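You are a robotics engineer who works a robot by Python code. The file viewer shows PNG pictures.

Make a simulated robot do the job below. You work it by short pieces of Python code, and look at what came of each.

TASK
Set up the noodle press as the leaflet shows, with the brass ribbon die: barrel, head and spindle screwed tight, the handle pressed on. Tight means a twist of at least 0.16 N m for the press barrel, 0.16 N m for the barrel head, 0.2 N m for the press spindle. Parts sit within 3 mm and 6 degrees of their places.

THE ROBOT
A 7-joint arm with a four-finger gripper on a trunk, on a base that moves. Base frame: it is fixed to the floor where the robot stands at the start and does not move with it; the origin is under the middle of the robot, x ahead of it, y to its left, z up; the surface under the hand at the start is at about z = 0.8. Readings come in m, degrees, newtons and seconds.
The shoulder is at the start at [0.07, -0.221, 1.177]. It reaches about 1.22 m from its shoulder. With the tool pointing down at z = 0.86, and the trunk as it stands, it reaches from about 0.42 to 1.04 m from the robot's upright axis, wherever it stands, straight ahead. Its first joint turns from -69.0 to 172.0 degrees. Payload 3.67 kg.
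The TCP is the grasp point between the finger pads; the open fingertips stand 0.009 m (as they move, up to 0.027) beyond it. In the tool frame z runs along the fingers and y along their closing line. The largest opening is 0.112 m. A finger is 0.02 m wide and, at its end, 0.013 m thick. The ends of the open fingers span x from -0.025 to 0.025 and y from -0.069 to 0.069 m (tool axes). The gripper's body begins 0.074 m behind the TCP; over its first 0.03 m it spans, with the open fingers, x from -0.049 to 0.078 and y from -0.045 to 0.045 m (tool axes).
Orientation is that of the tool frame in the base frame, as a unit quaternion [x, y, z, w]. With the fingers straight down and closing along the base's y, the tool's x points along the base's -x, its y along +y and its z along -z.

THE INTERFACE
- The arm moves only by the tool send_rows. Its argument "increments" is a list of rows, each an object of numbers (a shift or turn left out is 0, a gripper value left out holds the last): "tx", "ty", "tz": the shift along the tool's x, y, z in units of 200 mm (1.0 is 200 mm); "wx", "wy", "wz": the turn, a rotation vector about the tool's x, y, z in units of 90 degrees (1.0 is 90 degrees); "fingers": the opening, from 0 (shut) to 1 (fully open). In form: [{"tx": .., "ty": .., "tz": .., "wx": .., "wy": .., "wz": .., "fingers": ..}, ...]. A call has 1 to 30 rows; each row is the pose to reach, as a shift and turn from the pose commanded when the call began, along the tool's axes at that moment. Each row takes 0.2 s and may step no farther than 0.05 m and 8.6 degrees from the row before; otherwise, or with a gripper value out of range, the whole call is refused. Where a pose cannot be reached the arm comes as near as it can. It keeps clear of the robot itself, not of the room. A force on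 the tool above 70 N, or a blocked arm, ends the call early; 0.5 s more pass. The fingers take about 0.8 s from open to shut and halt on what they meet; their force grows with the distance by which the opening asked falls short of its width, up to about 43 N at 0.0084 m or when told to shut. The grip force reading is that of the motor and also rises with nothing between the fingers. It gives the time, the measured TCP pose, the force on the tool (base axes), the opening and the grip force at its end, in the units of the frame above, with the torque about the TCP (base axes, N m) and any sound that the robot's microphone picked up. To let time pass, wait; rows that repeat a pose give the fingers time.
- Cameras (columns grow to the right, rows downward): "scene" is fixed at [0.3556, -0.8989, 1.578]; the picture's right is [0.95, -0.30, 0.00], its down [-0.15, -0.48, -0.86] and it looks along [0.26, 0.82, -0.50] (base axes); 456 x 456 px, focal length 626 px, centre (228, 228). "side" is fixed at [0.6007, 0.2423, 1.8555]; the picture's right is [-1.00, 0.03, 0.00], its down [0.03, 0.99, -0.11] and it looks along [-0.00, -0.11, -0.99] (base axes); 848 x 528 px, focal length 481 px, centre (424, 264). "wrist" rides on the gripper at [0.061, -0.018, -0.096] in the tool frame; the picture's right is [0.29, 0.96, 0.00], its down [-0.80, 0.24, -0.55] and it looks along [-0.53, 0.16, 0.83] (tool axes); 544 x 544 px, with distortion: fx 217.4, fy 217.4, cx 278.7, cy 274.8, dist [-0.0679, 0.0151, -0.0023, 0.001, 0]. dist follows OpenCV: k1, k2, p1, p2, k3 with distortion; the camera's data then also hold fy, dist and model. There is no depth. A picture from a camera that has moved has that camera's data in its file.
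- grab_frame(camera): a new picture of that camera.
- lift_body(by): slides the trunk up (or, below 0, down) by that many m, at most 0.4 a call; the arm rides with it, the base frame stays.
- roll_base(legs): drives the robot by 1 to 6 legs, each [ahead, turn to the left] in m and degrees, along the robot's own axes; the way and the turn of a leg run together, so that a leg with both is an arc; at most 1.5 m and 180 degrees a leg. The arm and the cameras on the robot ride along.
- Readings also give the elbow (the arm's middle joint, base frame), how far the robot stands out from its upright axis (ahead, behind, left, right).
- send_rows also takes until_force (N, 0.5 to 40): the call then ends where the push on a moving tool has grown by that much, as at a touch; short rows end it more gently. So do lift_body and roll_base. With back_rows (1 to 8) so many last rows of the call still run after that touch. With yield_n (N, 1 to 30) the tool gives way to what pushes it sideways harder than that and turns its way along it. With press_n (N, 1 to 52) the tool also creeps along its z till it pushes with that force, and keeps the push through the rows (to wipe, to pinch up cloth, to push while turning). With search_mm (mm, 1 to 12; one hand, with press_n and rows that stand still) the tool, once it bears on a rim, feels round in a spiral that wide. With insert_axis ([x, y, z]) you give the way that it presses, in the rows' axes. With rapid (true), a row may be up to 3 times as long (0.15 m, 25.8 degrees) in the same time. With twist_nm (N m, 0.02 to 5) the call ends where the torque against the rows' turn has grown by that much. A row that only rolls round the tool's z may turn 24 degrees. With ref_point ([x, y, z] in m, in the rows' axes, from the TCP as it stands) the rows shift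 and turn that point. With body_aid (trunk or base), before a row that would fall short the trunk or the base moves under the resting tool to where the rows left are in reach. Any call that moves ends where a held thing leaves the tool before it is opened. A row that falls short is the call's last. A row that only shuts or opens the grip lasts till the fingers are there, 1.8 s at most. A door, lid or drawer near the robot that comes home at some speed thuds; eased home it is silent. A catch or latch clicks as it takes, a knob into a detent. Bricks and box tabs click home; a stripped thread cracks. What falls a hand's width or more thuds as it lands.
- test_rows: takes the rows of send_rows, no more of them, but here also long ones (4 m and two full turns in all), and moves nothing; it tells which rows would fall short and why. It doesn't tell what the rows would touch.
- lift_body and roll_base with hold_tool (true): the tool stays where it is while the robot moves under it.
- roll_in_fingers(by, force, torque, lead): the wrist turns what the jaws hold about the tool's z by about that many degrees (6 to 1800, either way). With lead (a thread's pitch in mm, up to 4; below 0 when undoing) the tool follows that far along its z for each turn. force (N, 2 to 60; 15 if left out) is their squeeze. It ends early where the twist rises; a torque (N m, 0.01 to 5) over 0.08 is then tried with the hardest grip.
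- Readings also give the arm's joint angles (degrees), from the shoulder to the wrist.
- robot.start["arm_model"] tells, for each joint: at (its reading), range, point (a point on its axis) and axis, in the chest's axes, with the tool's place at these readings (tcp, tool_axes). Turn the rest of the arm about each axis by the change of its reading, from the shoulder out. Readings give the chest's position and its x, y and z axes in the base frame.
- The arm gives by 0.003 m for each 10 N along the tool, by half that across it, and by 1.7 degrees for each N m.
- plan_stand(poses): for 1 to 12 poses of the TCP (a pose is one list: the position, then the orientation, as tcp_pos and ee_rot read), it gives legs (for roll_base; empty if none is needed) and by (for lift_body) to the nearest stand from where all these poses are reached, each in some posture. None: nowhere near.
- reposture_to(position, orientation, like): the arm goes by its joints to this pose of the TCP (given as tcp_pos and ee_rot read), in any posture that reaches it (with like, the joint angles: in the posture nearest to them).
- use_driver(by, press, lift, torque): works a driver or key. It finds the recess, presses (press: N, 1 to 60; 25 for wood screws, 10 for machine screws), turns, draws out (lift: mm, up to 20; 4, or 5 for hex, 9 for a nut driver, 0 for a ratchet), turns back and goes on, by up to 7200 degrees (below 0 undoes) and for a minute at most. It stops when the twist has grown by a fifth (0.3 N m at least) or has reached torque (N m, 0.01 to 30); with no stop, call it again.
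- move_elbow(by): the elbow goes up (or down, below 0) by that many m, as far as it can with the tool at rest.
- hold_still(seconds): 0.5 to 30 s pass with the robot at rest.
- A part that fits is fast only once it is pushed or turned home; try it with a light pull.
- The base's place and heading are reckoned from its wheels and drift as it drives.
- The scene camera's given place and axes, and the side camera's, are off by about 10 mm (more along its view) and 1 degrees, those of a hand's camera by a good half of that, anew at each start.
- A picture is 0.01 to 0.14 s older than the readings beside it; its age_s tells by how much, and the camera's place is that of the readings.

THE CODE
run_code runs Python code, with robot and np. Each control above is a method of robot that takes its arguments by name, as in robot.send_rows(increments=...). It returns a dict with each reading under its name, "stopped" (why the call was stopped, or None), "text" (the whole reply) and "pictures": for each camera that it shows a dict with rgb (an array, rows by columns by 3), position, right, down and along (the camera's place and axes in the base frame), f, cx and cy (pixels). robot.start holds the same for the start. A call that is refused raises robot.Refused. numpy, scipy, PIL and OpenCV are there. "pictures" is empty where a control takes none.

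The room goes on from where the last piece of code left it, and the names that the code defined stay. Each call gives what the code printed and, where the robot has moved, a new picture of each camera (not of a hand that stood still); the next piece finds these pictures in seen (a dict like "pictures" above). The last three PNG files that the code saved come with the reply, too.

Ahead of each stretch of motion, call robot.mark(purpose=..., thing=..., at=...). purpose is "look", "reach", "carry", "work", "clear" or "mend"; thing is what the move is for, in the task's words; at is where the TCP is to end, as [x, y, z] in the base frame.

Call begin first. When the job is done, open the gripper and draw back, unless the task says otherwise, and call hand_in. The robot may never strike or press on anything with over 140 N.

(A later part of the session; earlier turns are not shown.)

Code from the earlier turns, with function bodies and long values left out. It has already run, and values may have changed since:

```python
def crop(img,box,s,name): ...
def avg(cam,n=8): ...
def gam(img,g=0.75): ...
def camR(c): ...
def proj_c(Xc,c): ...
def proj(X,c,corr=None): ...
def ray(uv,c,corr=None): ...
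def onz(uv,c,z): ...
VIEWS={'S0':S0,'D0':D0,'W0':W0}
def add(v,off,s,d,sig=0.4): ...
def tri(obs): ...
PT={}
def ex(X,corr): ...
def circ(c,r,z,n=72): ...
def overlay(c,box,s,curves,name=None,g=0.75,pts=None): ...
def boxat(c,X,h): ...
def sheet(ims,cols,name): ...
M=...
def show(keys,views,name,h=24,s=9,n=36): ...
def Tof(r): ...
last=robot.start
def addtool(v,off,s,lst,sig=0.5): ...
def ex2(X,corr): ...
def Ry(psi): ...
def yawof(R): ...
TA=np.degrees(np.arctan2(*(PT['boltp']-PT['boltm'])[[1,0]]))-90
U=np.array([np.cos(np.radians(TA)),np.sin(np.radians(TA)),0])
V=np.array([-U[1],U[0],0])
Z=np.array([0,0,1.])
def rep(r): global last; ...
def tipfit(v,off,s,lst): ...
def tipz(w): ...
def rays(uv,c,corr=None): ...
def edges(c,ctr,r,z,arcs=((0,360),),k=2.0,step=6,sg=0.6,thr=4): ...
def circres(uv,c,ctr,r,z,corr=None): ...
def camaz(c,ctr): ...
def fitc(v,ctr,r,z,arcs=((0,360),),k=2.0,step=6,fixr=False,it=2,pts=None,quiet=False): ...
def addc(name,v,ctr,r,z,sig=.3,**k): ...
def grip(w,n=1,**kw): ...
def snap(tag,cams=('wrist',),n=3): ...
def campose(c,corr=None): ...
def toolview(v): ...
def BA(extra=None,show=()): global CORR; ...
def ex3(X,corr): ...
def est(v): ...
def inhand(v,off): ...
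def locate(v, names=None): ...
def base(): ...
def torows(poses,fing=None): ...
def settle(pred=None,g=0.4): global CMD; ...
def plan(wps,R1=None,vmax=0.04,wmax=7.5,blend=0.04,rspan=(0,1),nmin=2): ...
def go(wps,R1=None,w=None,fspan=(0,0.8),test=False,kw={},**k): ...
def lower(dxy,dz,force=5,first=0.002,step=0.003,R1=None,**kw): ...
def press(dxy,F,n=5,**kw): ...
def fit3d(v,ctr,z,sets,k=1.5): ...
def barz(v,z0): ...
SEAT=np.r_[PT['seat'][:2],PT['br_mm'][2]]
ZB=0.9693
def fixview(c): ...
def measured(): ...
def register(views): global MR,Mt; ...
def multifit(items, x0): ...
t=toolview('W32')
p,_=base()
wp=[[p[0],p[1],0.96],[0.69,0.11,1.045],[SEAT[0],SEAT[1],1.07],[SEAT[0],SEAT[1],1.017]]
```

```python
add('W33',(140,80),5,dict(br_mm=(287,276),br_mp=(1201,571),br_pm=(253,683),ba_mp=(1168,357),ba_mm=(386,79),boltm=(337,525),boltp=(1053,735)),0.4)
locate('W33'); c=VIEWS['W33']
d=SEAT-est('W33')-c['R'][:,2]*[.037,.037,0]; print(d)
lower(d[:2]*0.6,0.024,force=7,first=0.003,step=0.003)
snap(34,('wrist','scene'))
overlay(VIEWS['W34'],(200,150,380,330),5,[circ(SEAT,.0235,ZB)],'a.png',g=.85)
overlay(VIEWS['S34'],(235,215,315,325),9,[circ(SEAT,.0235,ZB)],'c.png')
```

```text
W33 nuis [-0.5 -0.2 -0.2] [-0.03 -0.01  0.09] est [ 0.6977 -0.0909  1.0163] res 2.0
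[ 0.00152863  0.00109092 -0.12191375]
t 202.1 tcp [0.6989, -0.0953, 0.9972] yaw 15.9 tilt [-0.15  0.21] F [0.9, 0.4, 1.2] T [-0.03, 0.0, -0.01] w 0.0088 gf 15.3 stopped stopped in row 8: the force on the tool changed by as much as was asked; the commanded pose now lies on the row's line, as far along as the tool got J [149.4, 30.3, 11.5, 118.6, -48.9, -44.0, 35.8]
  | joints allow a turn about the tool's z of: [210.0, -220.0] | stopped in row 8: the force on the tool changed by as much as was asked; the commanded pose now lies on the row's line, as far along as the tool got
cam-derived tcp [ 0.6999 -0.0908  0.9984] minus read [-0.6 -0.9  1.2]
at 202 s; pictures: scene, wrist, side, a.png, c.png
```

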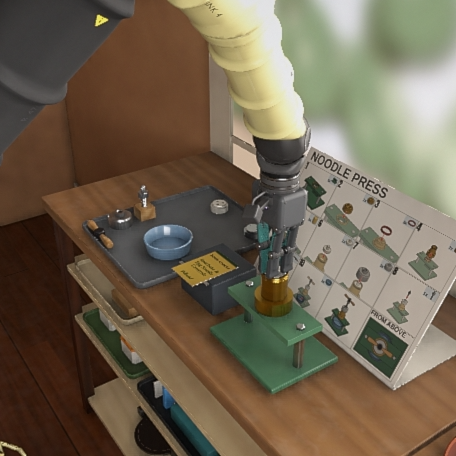

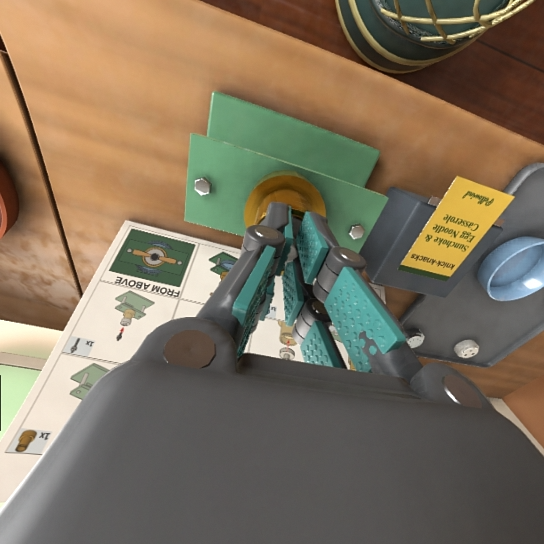

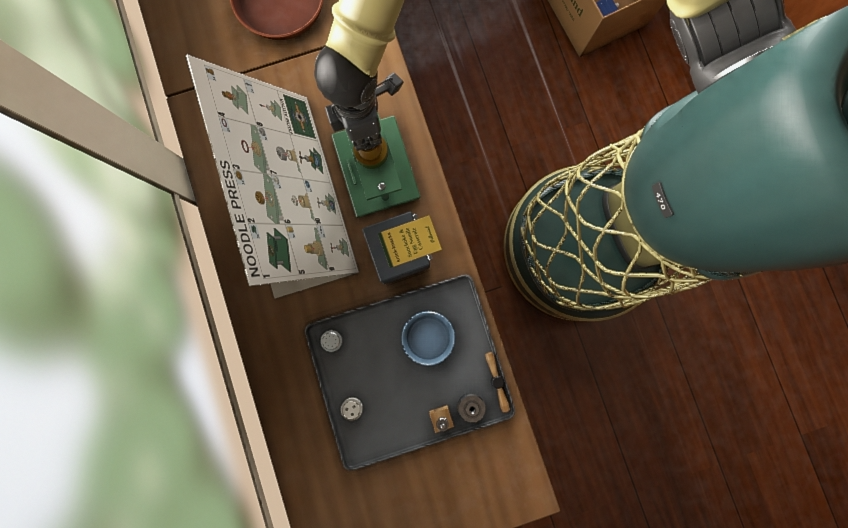

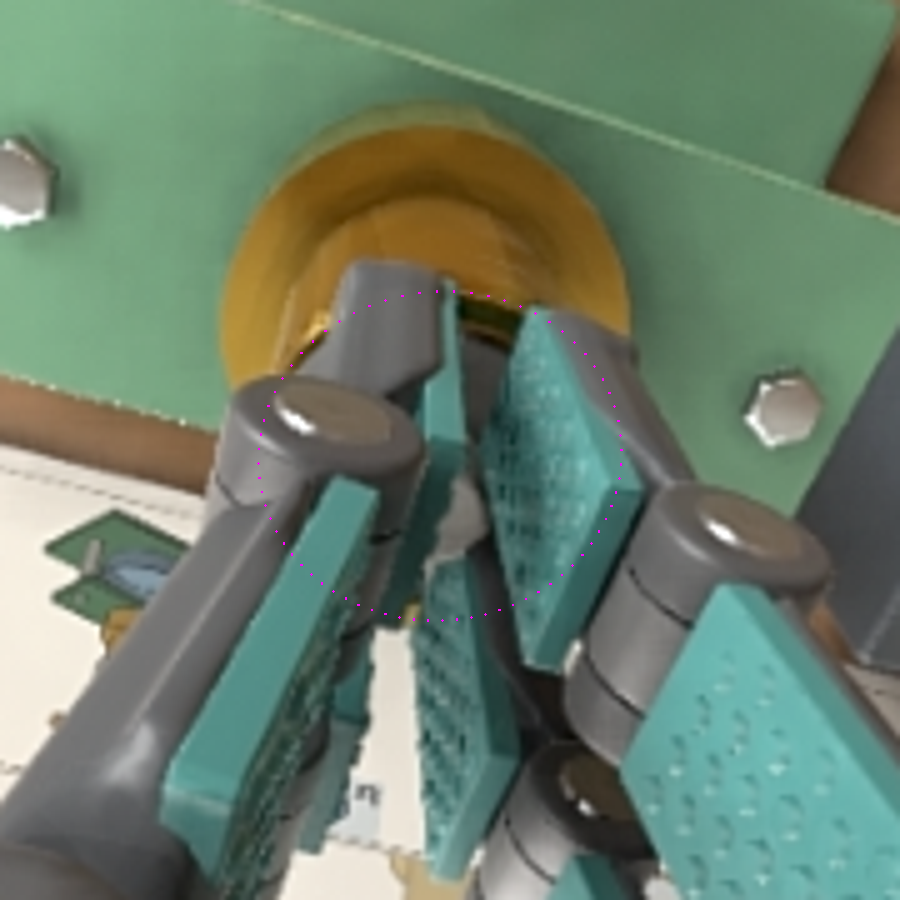

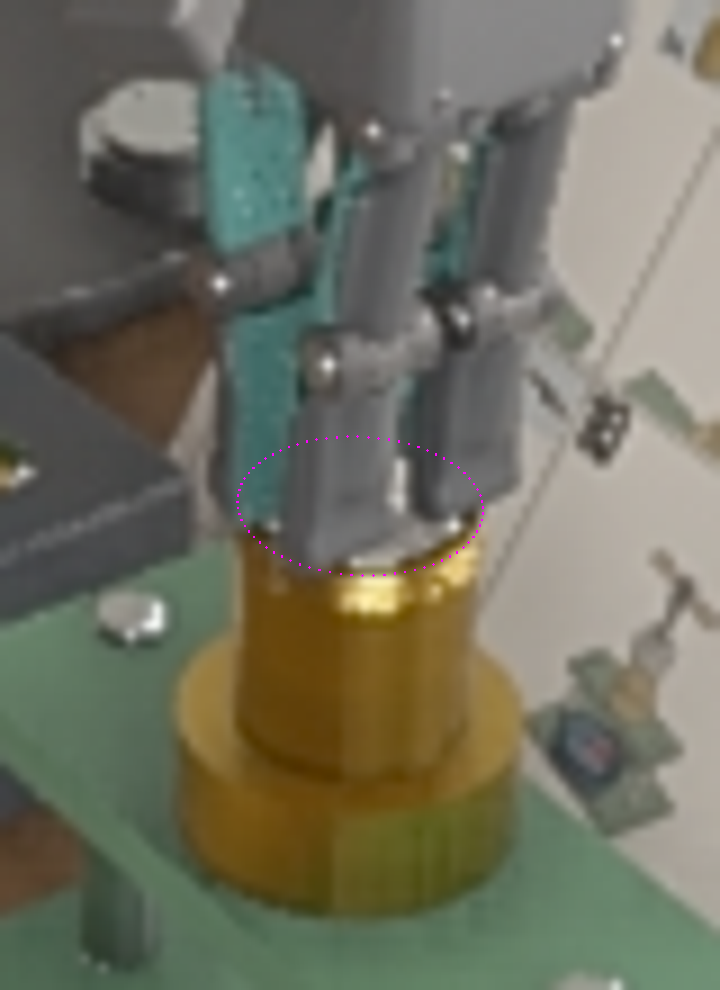

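```python
p,R=base()
robot.mark(purpose='clear',thing='piston',at=[p[0],p[1],1.04])
poses=[(p,R),(p+[0,0,.001],R),(p+[0,0,.003],R),(p+[0,0,.008],R)]
rep(robot.send_rows(increments=torows(poses,[.016/.112,.026/.112,.038/.112,.05/.112]))); settle(poses[-1])
snap(35,('wrist','scene'))
overlay(VIEWS['W35'],(200,150,380,330),5,[circ(SEAT,.0185,.964),circ(SEAT,.0065,.976)],'a.png',g=.85)
overlay(VIEWS['S35'],(235,215,315,325),9,[circ(SEAT,.0065,.977,24)],'c.png')
```

```text
t 203.5 tcp [0.6979, -0.0949, 1.0066] yaw 15.9 tilt [-0.15  0.21] F [0.0, 0.3, 0.3] T [0.0, -0.01, 0.0] w 0.0498 gf 0.1 stopped None J [150.1, 30.3, 11.6, 118.6, -48.4, -44.7, 35.5]
  | joints allow a turn about the tool's z of: [210.0, -220.0]
  track err mm [-1.2  1.3 -2.1] deg [ 0.02  0.05 -0.  ]
cam-derived tcp [ 0.6987 -0.0895  1.0043] minus read [-0.8  0.1 -2.3]
at 204 s; pictures: scene, wrist, side, a.png, c.png
```

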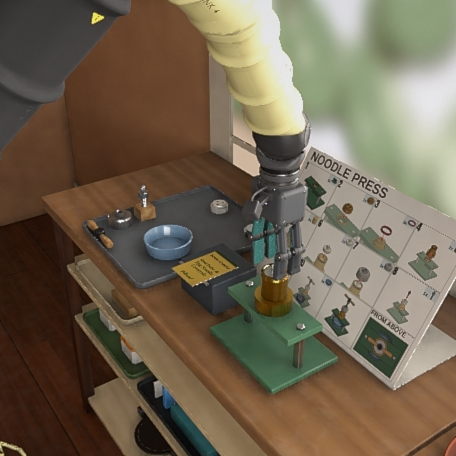

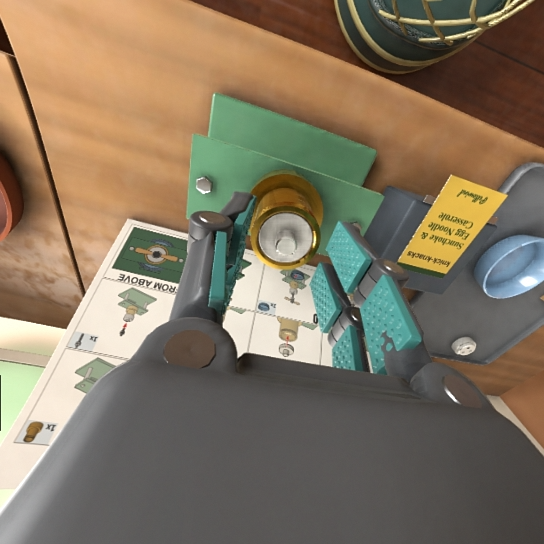

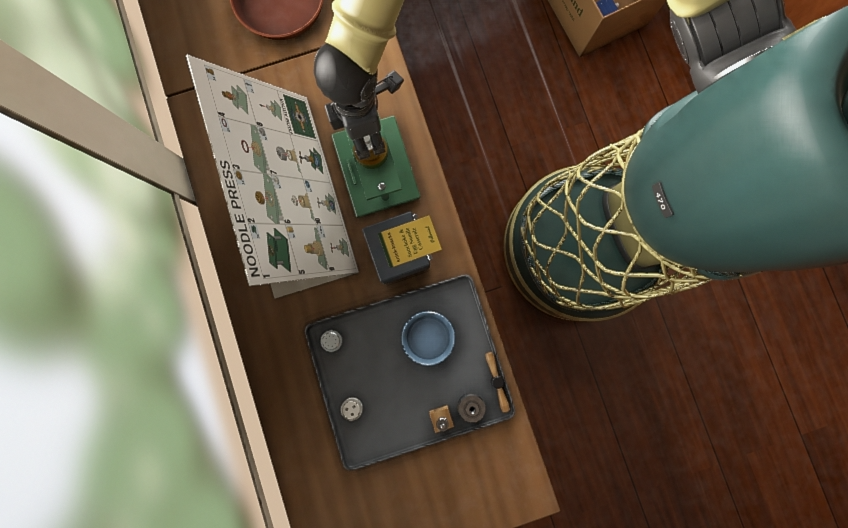

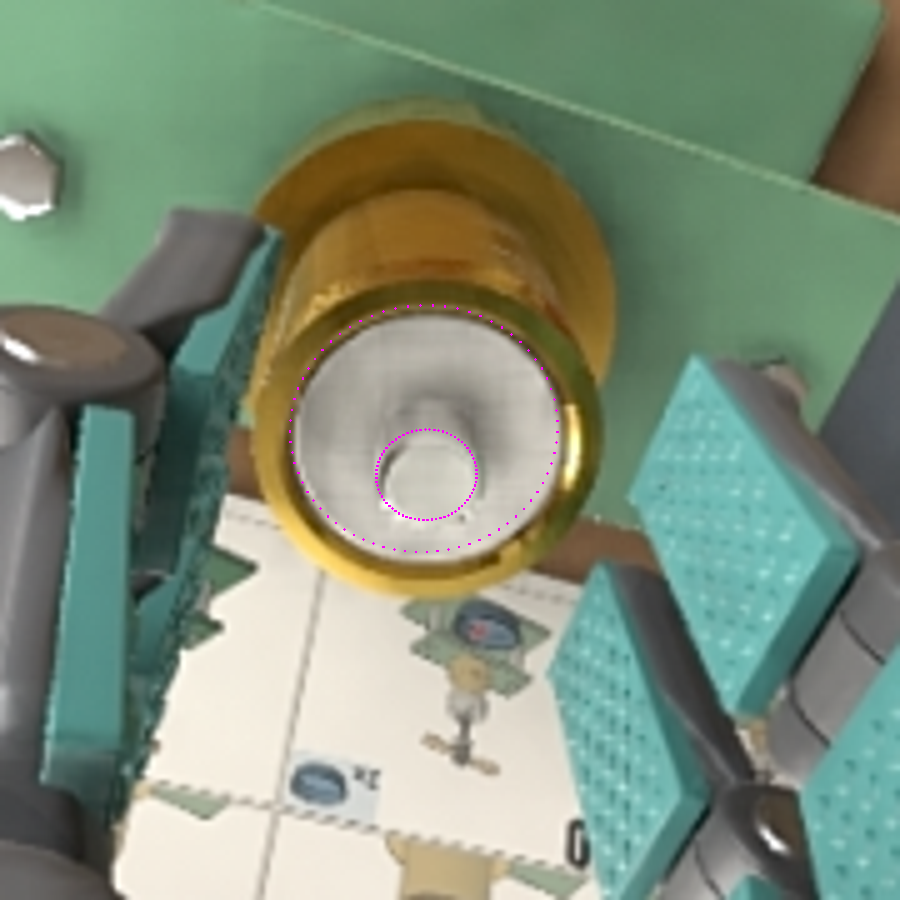

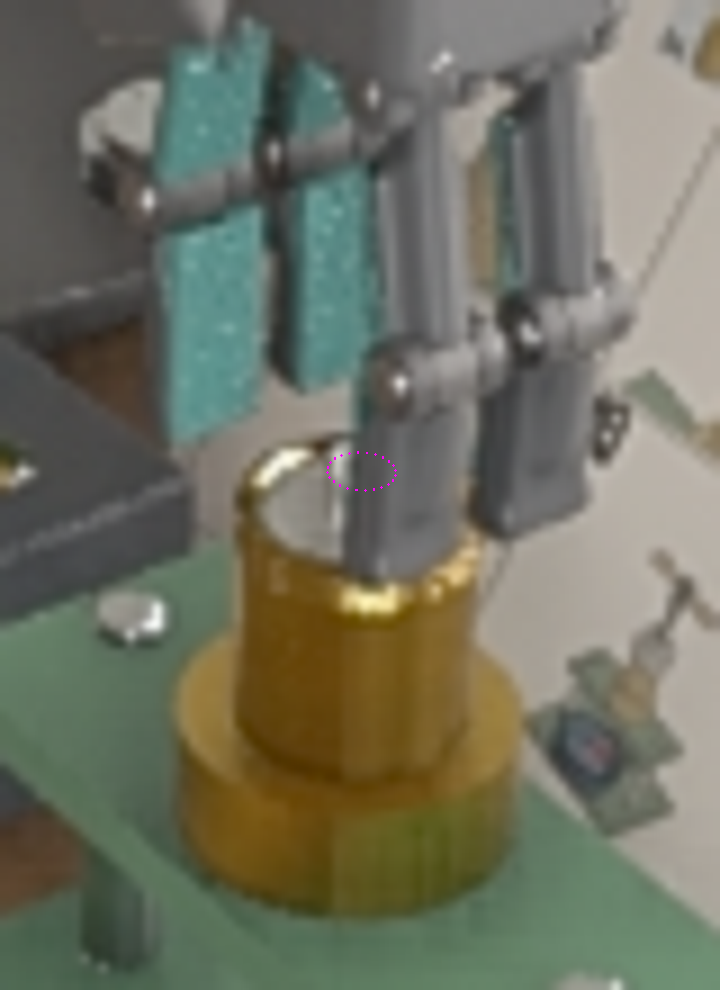

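```python
g=PT['head']; p,_=base()
robot.mark(purpose='reach',thing='barrel head',at=[g[0],g[1],0.838])
wp=[[p[0],p[1],1.05],[g[0],g[1],0.99],[g[0],g[1],0.885]]
go(wp,Ry(TA),w=0.076,fspan=(0.1,0.6),blend=[0.03,0.08],test=True)
go(wp,Ry(TA),w=0.076,fspan=(0.1,0.6),blend=[0.03,0.08]); print(last['elbow'])
snap(36,('wrist','scene','side'))
c=VIEWS['W36']
overlay(c,(190,130,390,380),5,[circ(g,.0295,.829),circ(g,.013,g[2]),circ(g,.0295,.803)],'a.png',g=.85,pts=[PT['spin'],PT['head']])
overlay(c,(100,0,460,170),4,[],'b.png',g=.85,pts=[PT['hub']])
overlay(VIEWS['S36'],(235,235,315,335),9,[circ(SEAT,.0065,.978,24)],'c.png')
```

```text
every row is in reach
t 208.1 tcp [0.5059, 0.4378, 0.8844] yaw 16.1 tilt [ 0.24 -0.08] F [0.1, -0.9, -0.3] T [0.01, 0.0, 0.0] w 0.0763 gf 0.1 stopped None J [125.2, -15.4, 44.3, 94.5, -43.0, -42.9, 74.9]
  | joints allow a turn about the tool's z of: [20.0, -260.0]
  track err mm [-2.   1.3  0.3] deg [-0.1  -0.12  0.19]
[0.4841, 0.0914, 1.4387]
cam-derived tcp [0.5018 0.4417 0.8853] minus read [-0.8  0.3  0.9]
at 208 s; pictures: scene, wrist, side, a.png, b.png, c.png
```

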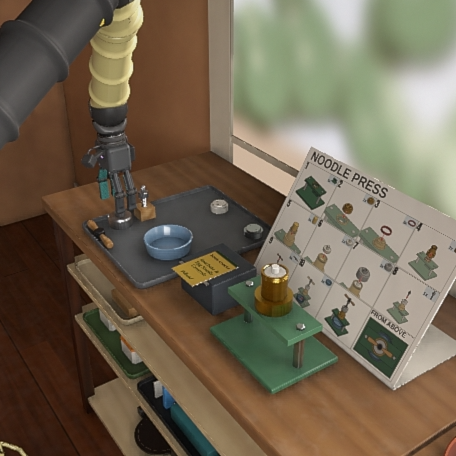

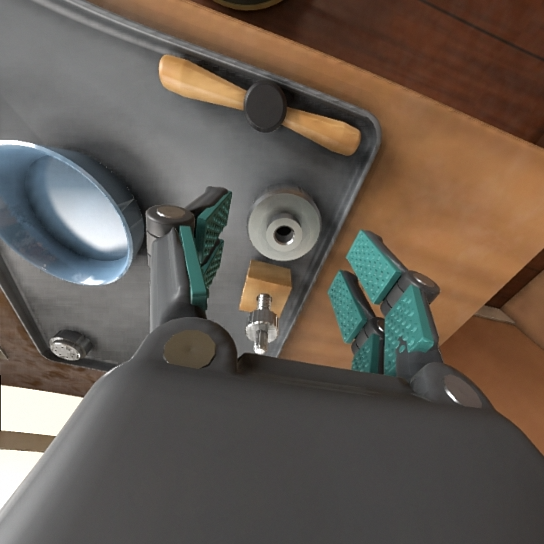

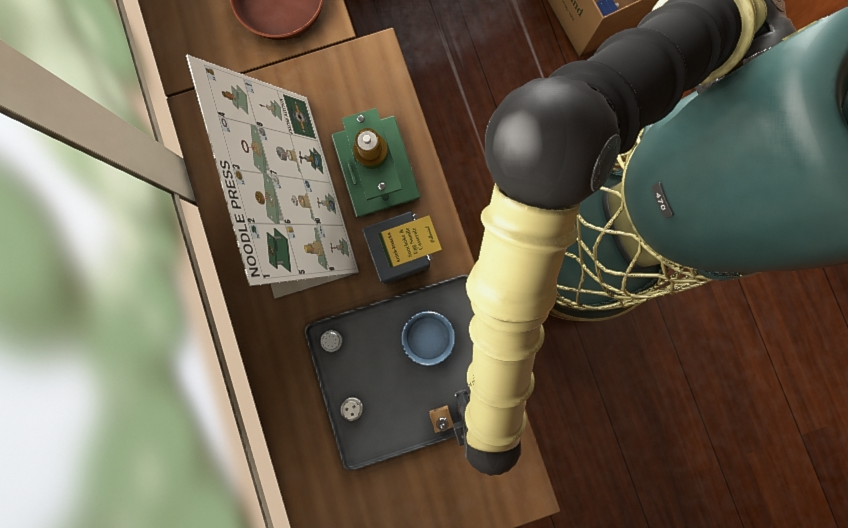

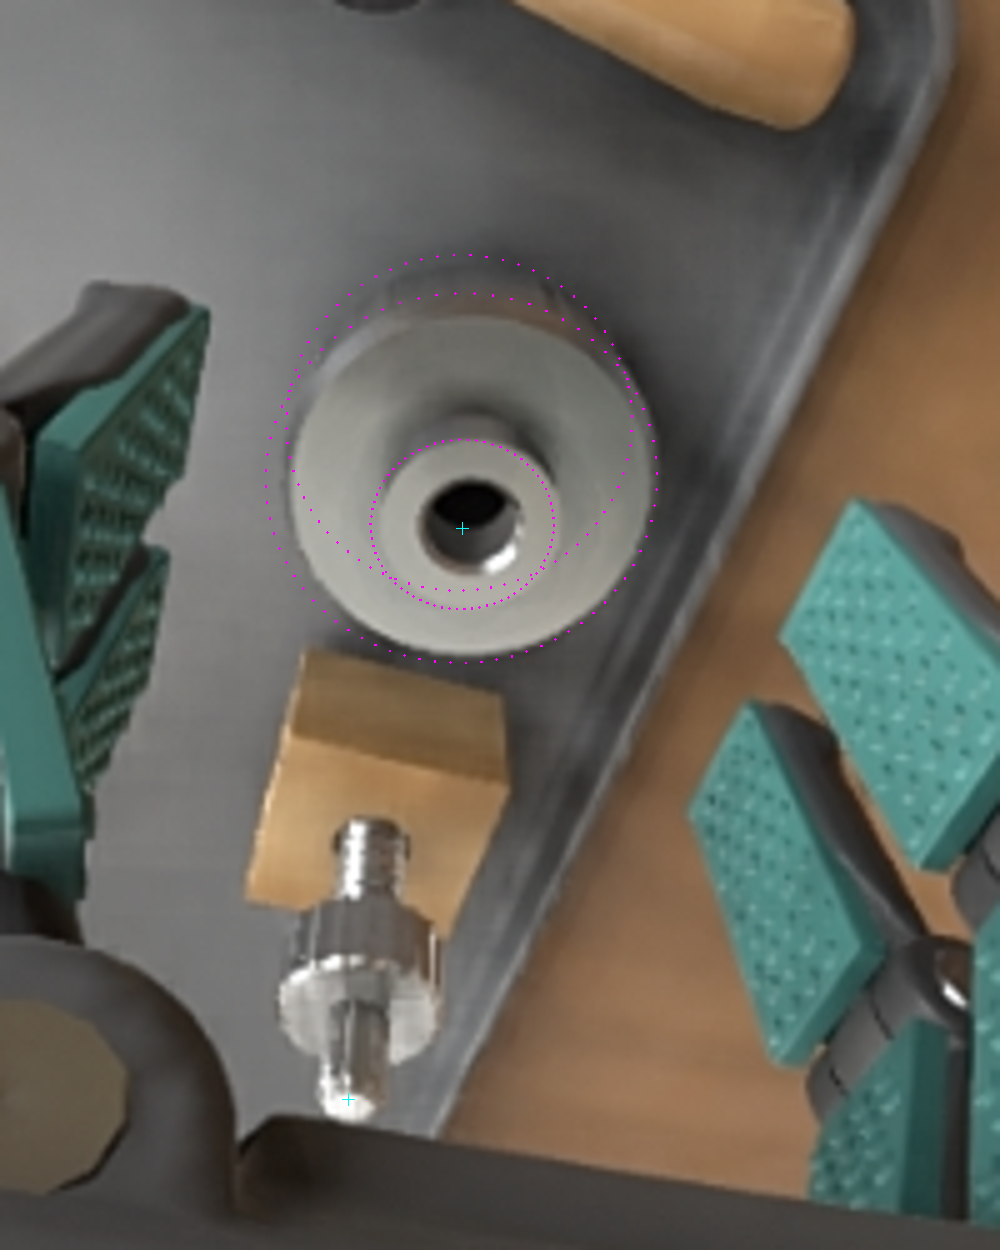

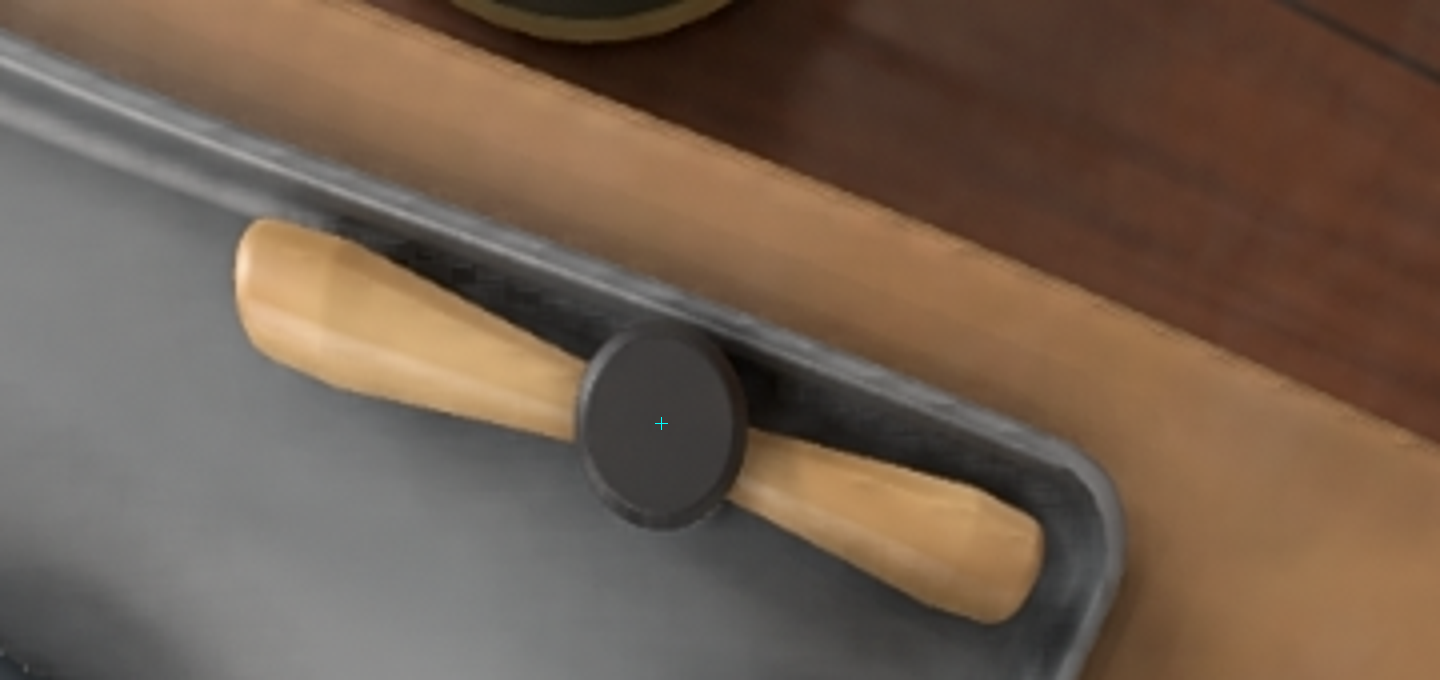

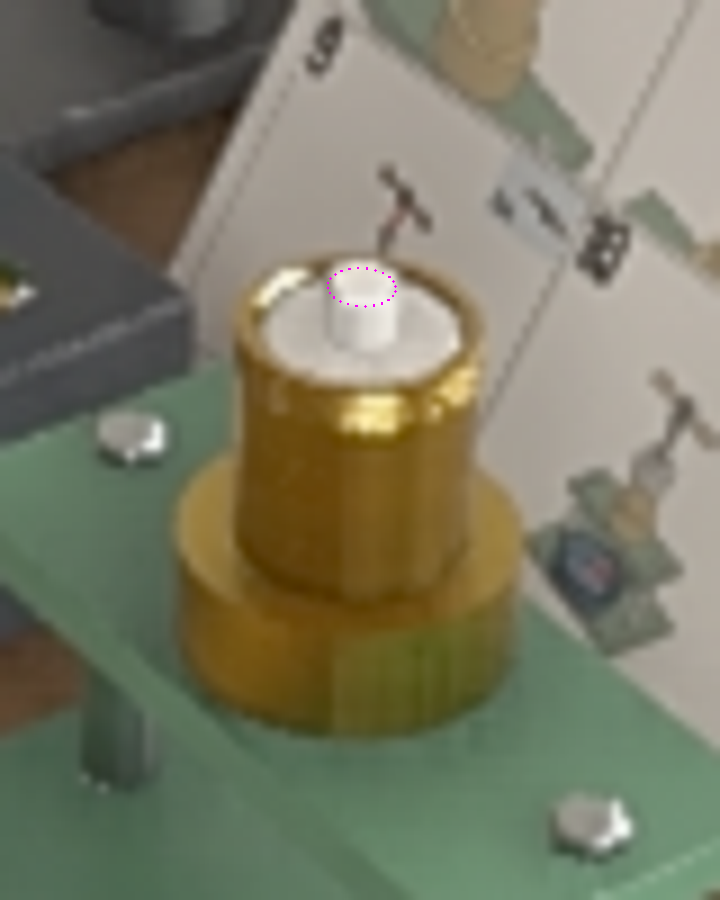

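```python
add('W36',(190,130),5,dict(head=(471,528),spin=(349,1103)),0.4); add('W36',(100,0),4,dict(hub=(660,422)),0.4)
locate('W36'); c=VIEWS['W36']
h1,r1,_=fitc('W36',(g[0],g[1]+.001),.0127,g[2],k=3)
for z in(.829,.831,.833): fitc('W36',h1,.0275,z,k=3)
for uv in[(700,590),(790,420),(690,530),(770,380)]:
    for z in(.815,): X=onz(np.array([190,130])+np.array(uv)/5,c,z); print(uv,(X[:2]-h1)@V[:2])
for uv in[(1042,565),(236,282)]:
    X=onz(np.array([100,0])+np.array(uv)/4,c,.817); print(X,(X-PT['hub'])@U,(X-PT['hub'])@V)
M['head']=[(.0285,.803),(.0285,.829),(.0273,.831),(.0127,.831),(.0127,g[2])]
PT['head'][:2]=h1
show(['head'],['W0','S0'],'a.png',h=28,s=11,n=48)
```

```text
W36 nuis [ 0.3 -0.1 -0.5] [-0.02  0.   -0.08] est [0.502  0.4416 0.8848] res 3.2
W36 ctr [0.5031 0.441 ] r 0.0128 z 0.8408 n 60 med 0.09
W36 ctr [0.5038 0.4416] r 0.0271 z 0.8290 n 56 med 0.07
W36 ctr [0.5031 0.4411] r 0.0267 z 0.8310 n 56 med 0.07
W36 ctr [0.5024 0.4406] r 0.0264 z 0.8330 n 56 med 0.08
(700, 590) 0.04549176082134688
(790, 420) 0.047004653176345
(690, 530) 0.0392843137128055
(770, 380) 0.041153572856145196
[0.42726236 0.45216241 0.817     ] 0.00022855319474565213 0.06487633437759743
[0.46387415 0.32724038 0.817     ] -0.00010687892696330856 -0.06529979079210776
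at 208 s; pictures: a.png
```

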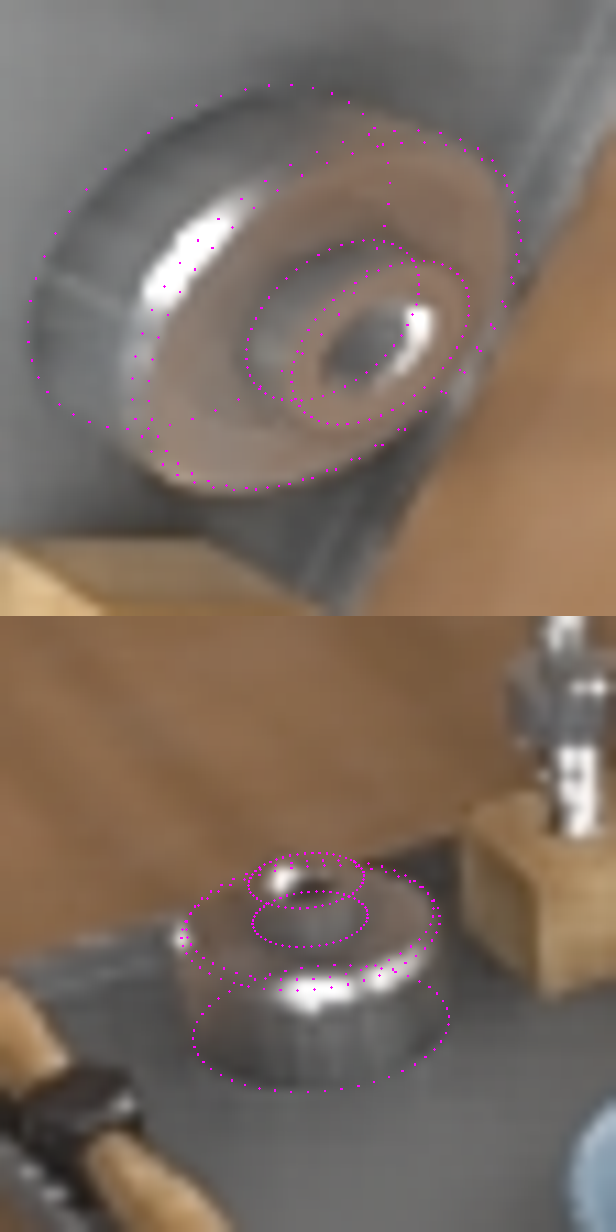

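```python
p,_=base(); d=np.array([*h1,.8438])-est('W36')
go([p+[d[0]*.8,d[1]*.8,-0.012],p+[d[0]*.8,d[1]*.8,d[2]]],Ry(TA),vmax=0.012,blend=.006)
snap(37); t=toolview('W37')
for z in(-.002,-.003,-.004): fitc(t,(0,0),.0128,z,k=3); fitc(t,(0,0),.0267,z-.0098,k=3)
overlay(VIEWS[t],(190,160,390,340),5,[circ((0,0),.0128,-.003),circ((0,0),.0267,-.0128)],'a.png',g=.85)
```

```text
t 209.8 tcp [0.5085, 0.4368, 0.8441] yaw 16.1 tilt [ 0.24 -0.08] F [0.2, 0.6, -0.6] T [0.01, 0.03, 0.0] w 0.0763 gf 0.1 stopped None J [120.8, -15.4, 43.7, 93.7, -48.3, -41.9, 78.1]
  | joints allow a turn about the tool's z of: [40.0, -260.0]
  track err mm [ 0.5 -1.4  1. ] deg [-0.05 -0.23  0.  ]
cam-derived tcp [0.5043 0.4389 0.8451] minus read [-0.9 -1.5  1. ]
TW37 ctr [-0.0021  0.0008] r 0.0125 z -0.0020 n 59 med 0.07
TW37 ctr [-0.002  0.001] r 0.0261 z -0.0118 n 56 med 0.07
TW37 ctr [-0.0016  0.0011] r 0.0127 z -0.0030 n 59 med 0.07
TW37 ctr [-0.0014  0.0012] r 0.0263 z -0.0128 n 56 med 0.09
TW37 ctr [-0.001   0.0013] r 0.0128 z -0.0040 n 59 med 0.09
TW37 ctr [-0.0009  0.0014] r 0.0266 z -0.0138 n 56 med 0.07
at 210 s; pictures: scene, wrist, side, a.png
```

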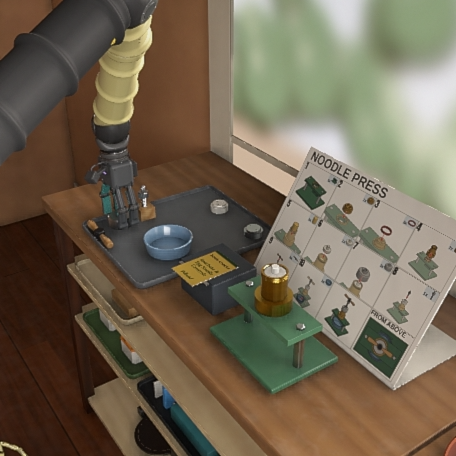

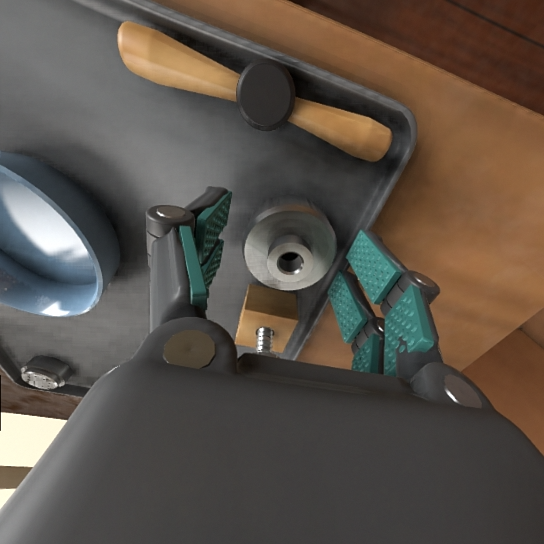

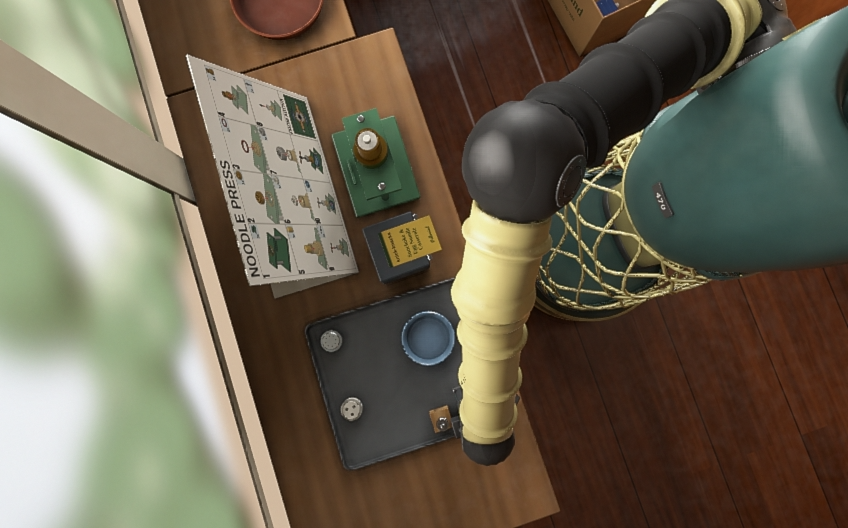

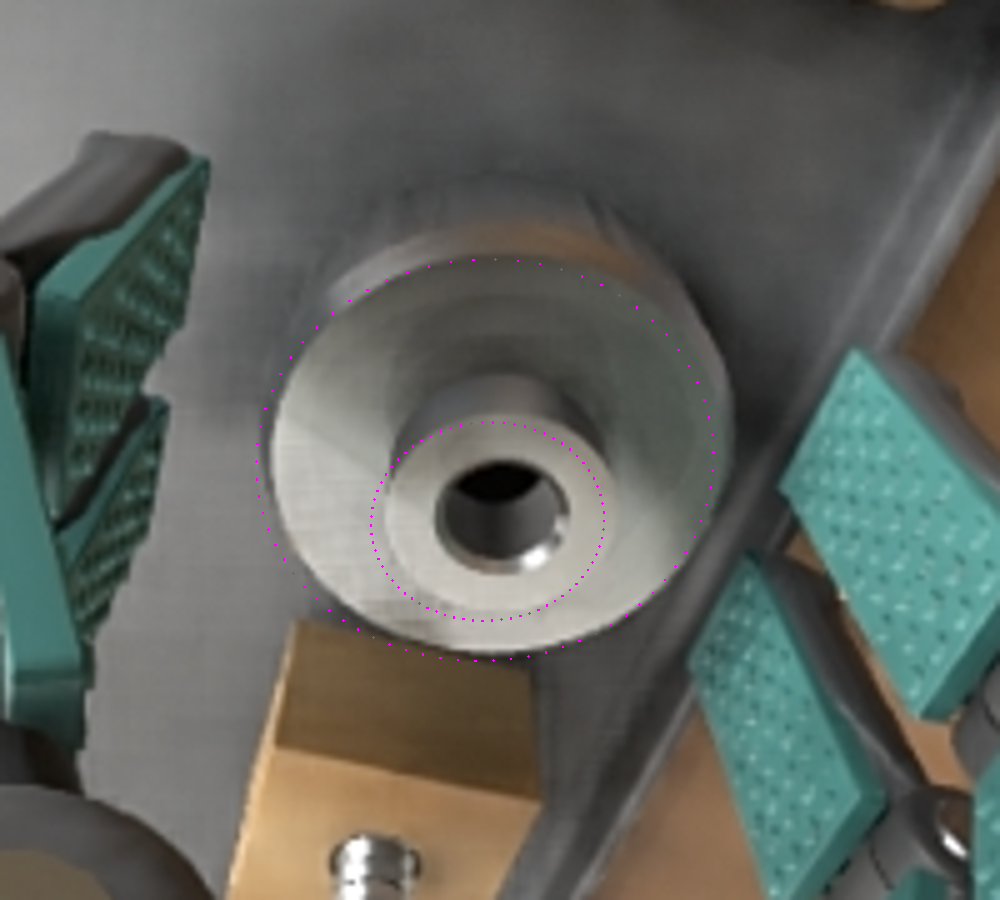

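```python
p,R=base(); q=p-0.0006*U+0.0008*V-0.0005*Z
rep(robot.send_rows(increments=torows([(q,R)]*4,[.066/.112,.056/.112,.047/.112,.047/.112]))); settle((q,R))
assert .052<last['grip_width']<.06
p,_=base()
robot.mark(purpose='carry',thing='barrel head',at=[SEAT[0],SEAT[1],1.005])
wp=[[p[0],p[1],0.99],[SEAT[0]-.02,SEAT[1]+.06,1.085],[SEAT[0],SEAT[1],1.08],[SEAT[0],SEAT[1],1.03]]
wp=[[p[0],p[1],1.0],[SEAT[0],SEAT[1],1.085],[SEAT[0],SEAT[1],1.03]]
go(wp,Ry(TA),blend=[0.06,0.035]); print(last['elbow'])
snap(38,('wrist','scene'))
overlay(VIEWS['W38'],(140,80,420,320),5,[circ(SEAT,.0235,ZB),circ(SEAT,.0338,ZB-.0478)],'a.png',pts=[PT[k] for k in('br_mm','br_mp','br_pm','boltm','boltp','ba_mp','ba_mm')],g=.85)
overlay(VIEWS['S38'],(235,215,315,325),9,[circ(SEAT,.0235,ZB),circ(est('W38'),.0285,est('W38')[2]-.0415,36)],'c.png')
t=toolview('W38')
for z in(-.003,-.004): fitc(t,(0,0),.0128,z,k=3); fitc(t,(0,0),.0267,z-.0098,k=3,arcs=((-60,60),(130,250)))
```

```text
t 210.8 tcp [0.507, 0.4372, 0.8445] yaw 16.0 tilt [ 0.24 -0.08] F [-1.6, 0.2, 3.0] T [0.11, 0.02, -0.01] w 0.0557 gf 35.7 stopped None J [120.9, -15.5, 43.8, 93.7, -48.2, -41.9, 78.2]
  | mean force: [-1.01, 0.48, 2.75] | joints allow a turn about the tool's z of: [40.0, -260.0]
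  track err mm [-0.9  0.7  1.2] deg [ 0.04 -0.21  0.02]
t 215.8 tcp [0.699, -0.0958, 1.0293] yaw 16.0 tilt [ 0.13 -0.1 ] F [0.7, 0.1, -2.4] T [0.0, 0.03, -0.01] w 0.0557 gf 35.8 stopped None J [146.9, 43.0, 24.2, 118.1, -60.9, -58.7, 45.0]
  | joints allow a turn about the tool's z of: [200.0, -220.0]
  track err mm [ 2.9 -0.7 -1.3] deg [-0.14  0.03  0.02]
[0.4657, -0.4454, 1.4867]
cam-derived tcp [ 0.702  -0.0904  1.0287] minus read [ 1.4  0.  -0.6]
TW38 ctr [-0.0013 -0.0006] r 0.0126 z -0.0030 n 41 med 0.09
TW38 ctr [-0.0011 -0.0006] r 0.0263 z -0.0128 n 40 med 0.16
TW38 ctr [-0.0008 -0.0004] r 0.0128 z -0.0040 n 40 med 0.09
TW38 ctr [-0.0006 -0.0004] r 0.0266 z -0.0138 n 40 med 0.15
at 216 s; pictures: scene, wrist, side, a.png, c.png
```

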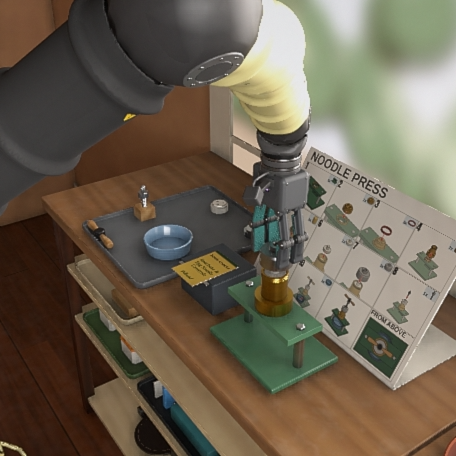

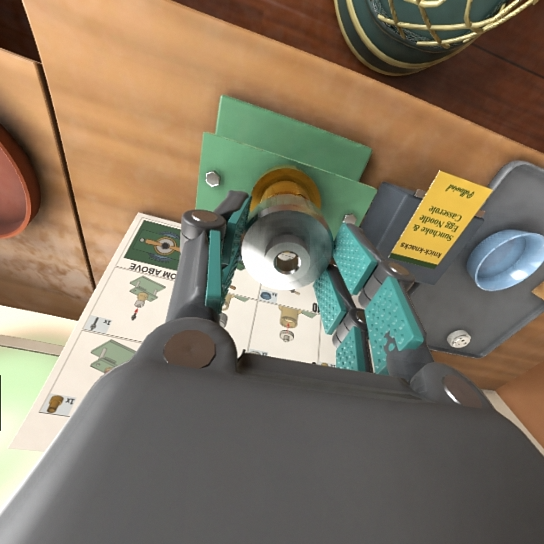

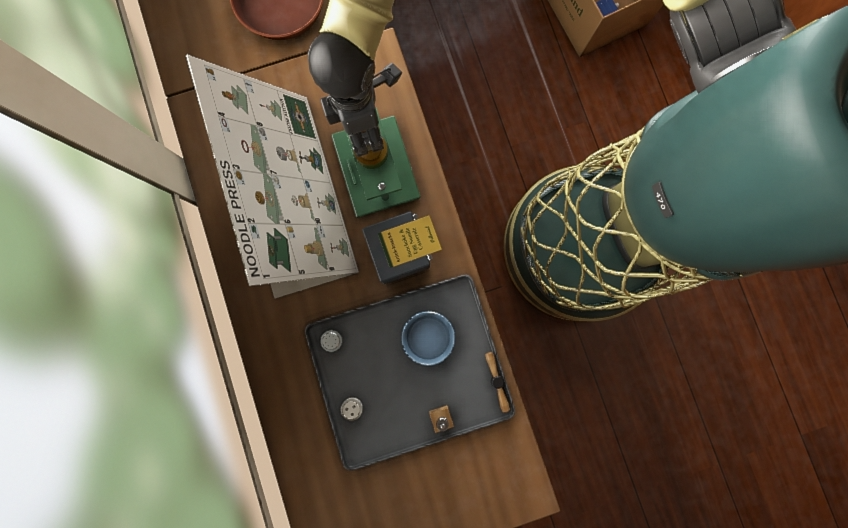

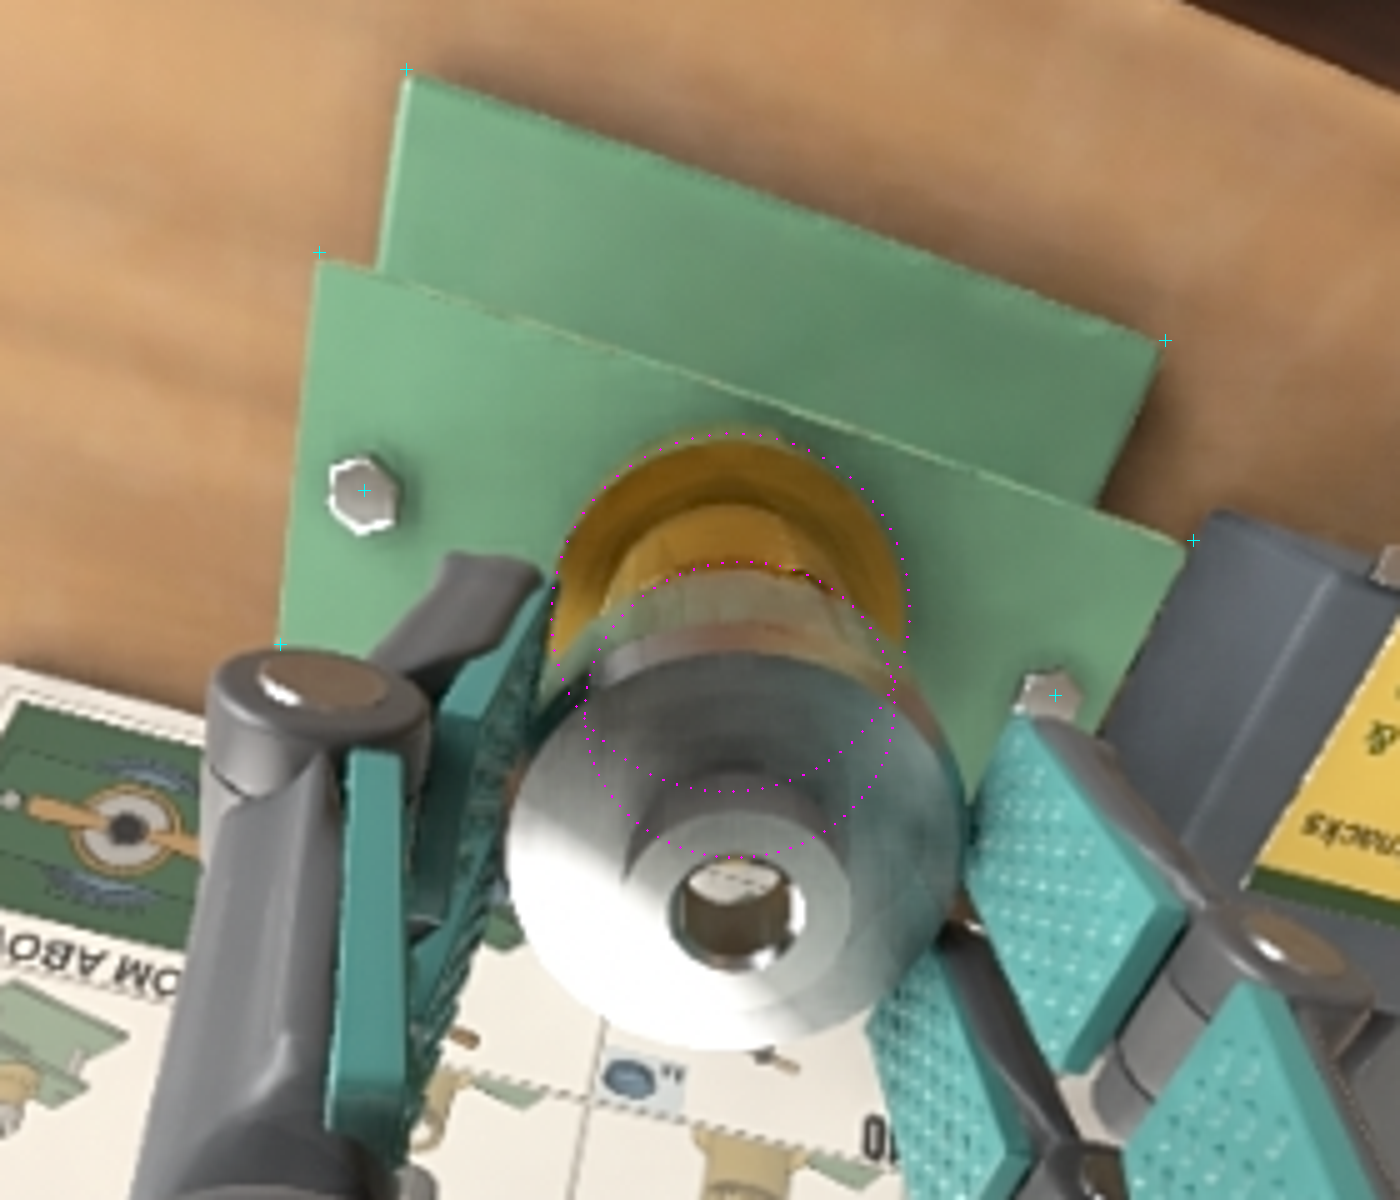

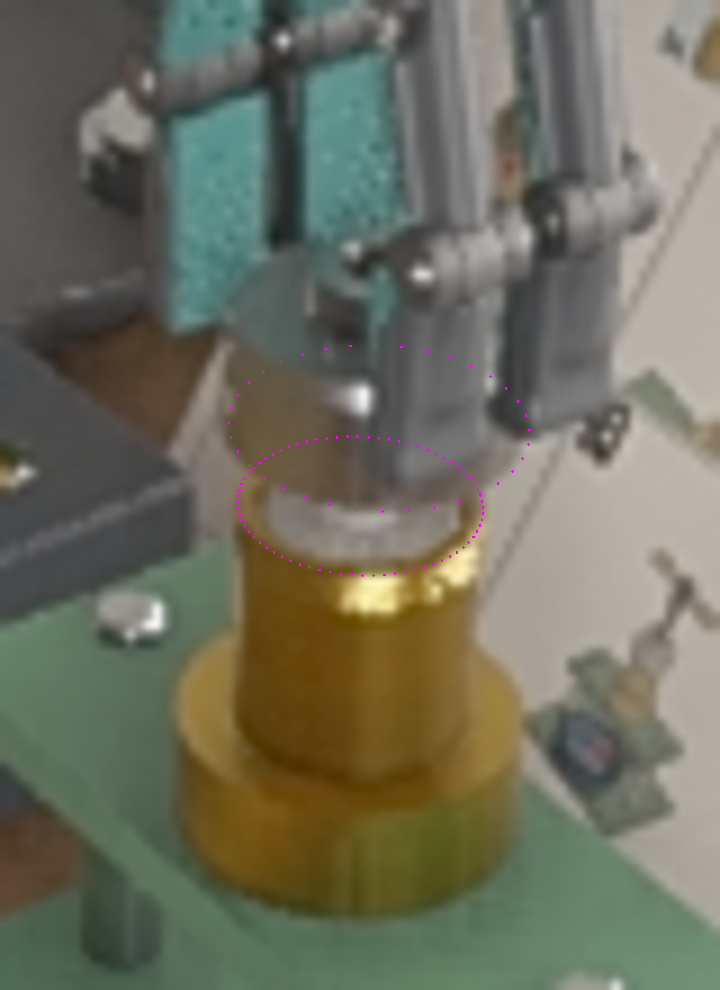

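```python
add('W38',(140,80),5,dict(br_mm=(316,259),br_mp=(1188,546),ba_mp=(1163,346),ba_mm=(408,74),boltm=(362,497)),0.4)
locate('W38'); c=VIEWS['W38']
d=SEAT-est('W38')-inhand('W38',(-.0007,-.0004))-c['R'][:,2]*[.04,.04,0]; print(d)
lower(d[:2]*0.7,0.036,force=7,first=0.004,step=0.003)
snap(39,('wrist','scene'))
overlay(VIEWS['W39'],(140,80,420,320),5,[circ(SEAT,.0338,ZB-.0478)],'a.png',pts=[PT[k] for k in('br_mm','br_mp','br_pm','boltm','boltp','ba_mp','ba_mm')],g=.85)
overlay(VIEWS['S39'],(235,215,315,325),9,[circ(SEAT,.0285,ZB)],'c.png')
```

```text
W38 nuis [-1. -0.  0.] [-0.03  0.04  0.06] est [ 0.7011 -0.0904  1.0287] res 1.5
[-0.00132875  0.00143027 -0.13431336]
t 218.1 tcp [0.6973, -0.0955, 1.0074] yaw 16.0 tilt [ 0.03 -0.23] F [-3.4, -1.4, -1.2] T [-0.04, 0.01, -0.05] w 0.0557 gf 35.9 stopped stopped in row 9: the force on the tool changed by as much as was asked; the commanded pose now lies on the row's line, as far along as the tool got J [145.3, 42.2, 23.2, 118.5, -62.1, -56.3, 45.8]
  | joints allow a turn about the tool's z of: [210.0, -220.0] | stopped in row 9: the force on the tool changed by as much as was asked; the commanded pose now lies on the row's line, as far along as the tool got
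cam-derived tcp [ 0.7001 -0.0894  1.0064] minus read [ 1.2  0.8 -1. ]
at 218 s; pictures: scene, wrist, side, a.png, c.png
```

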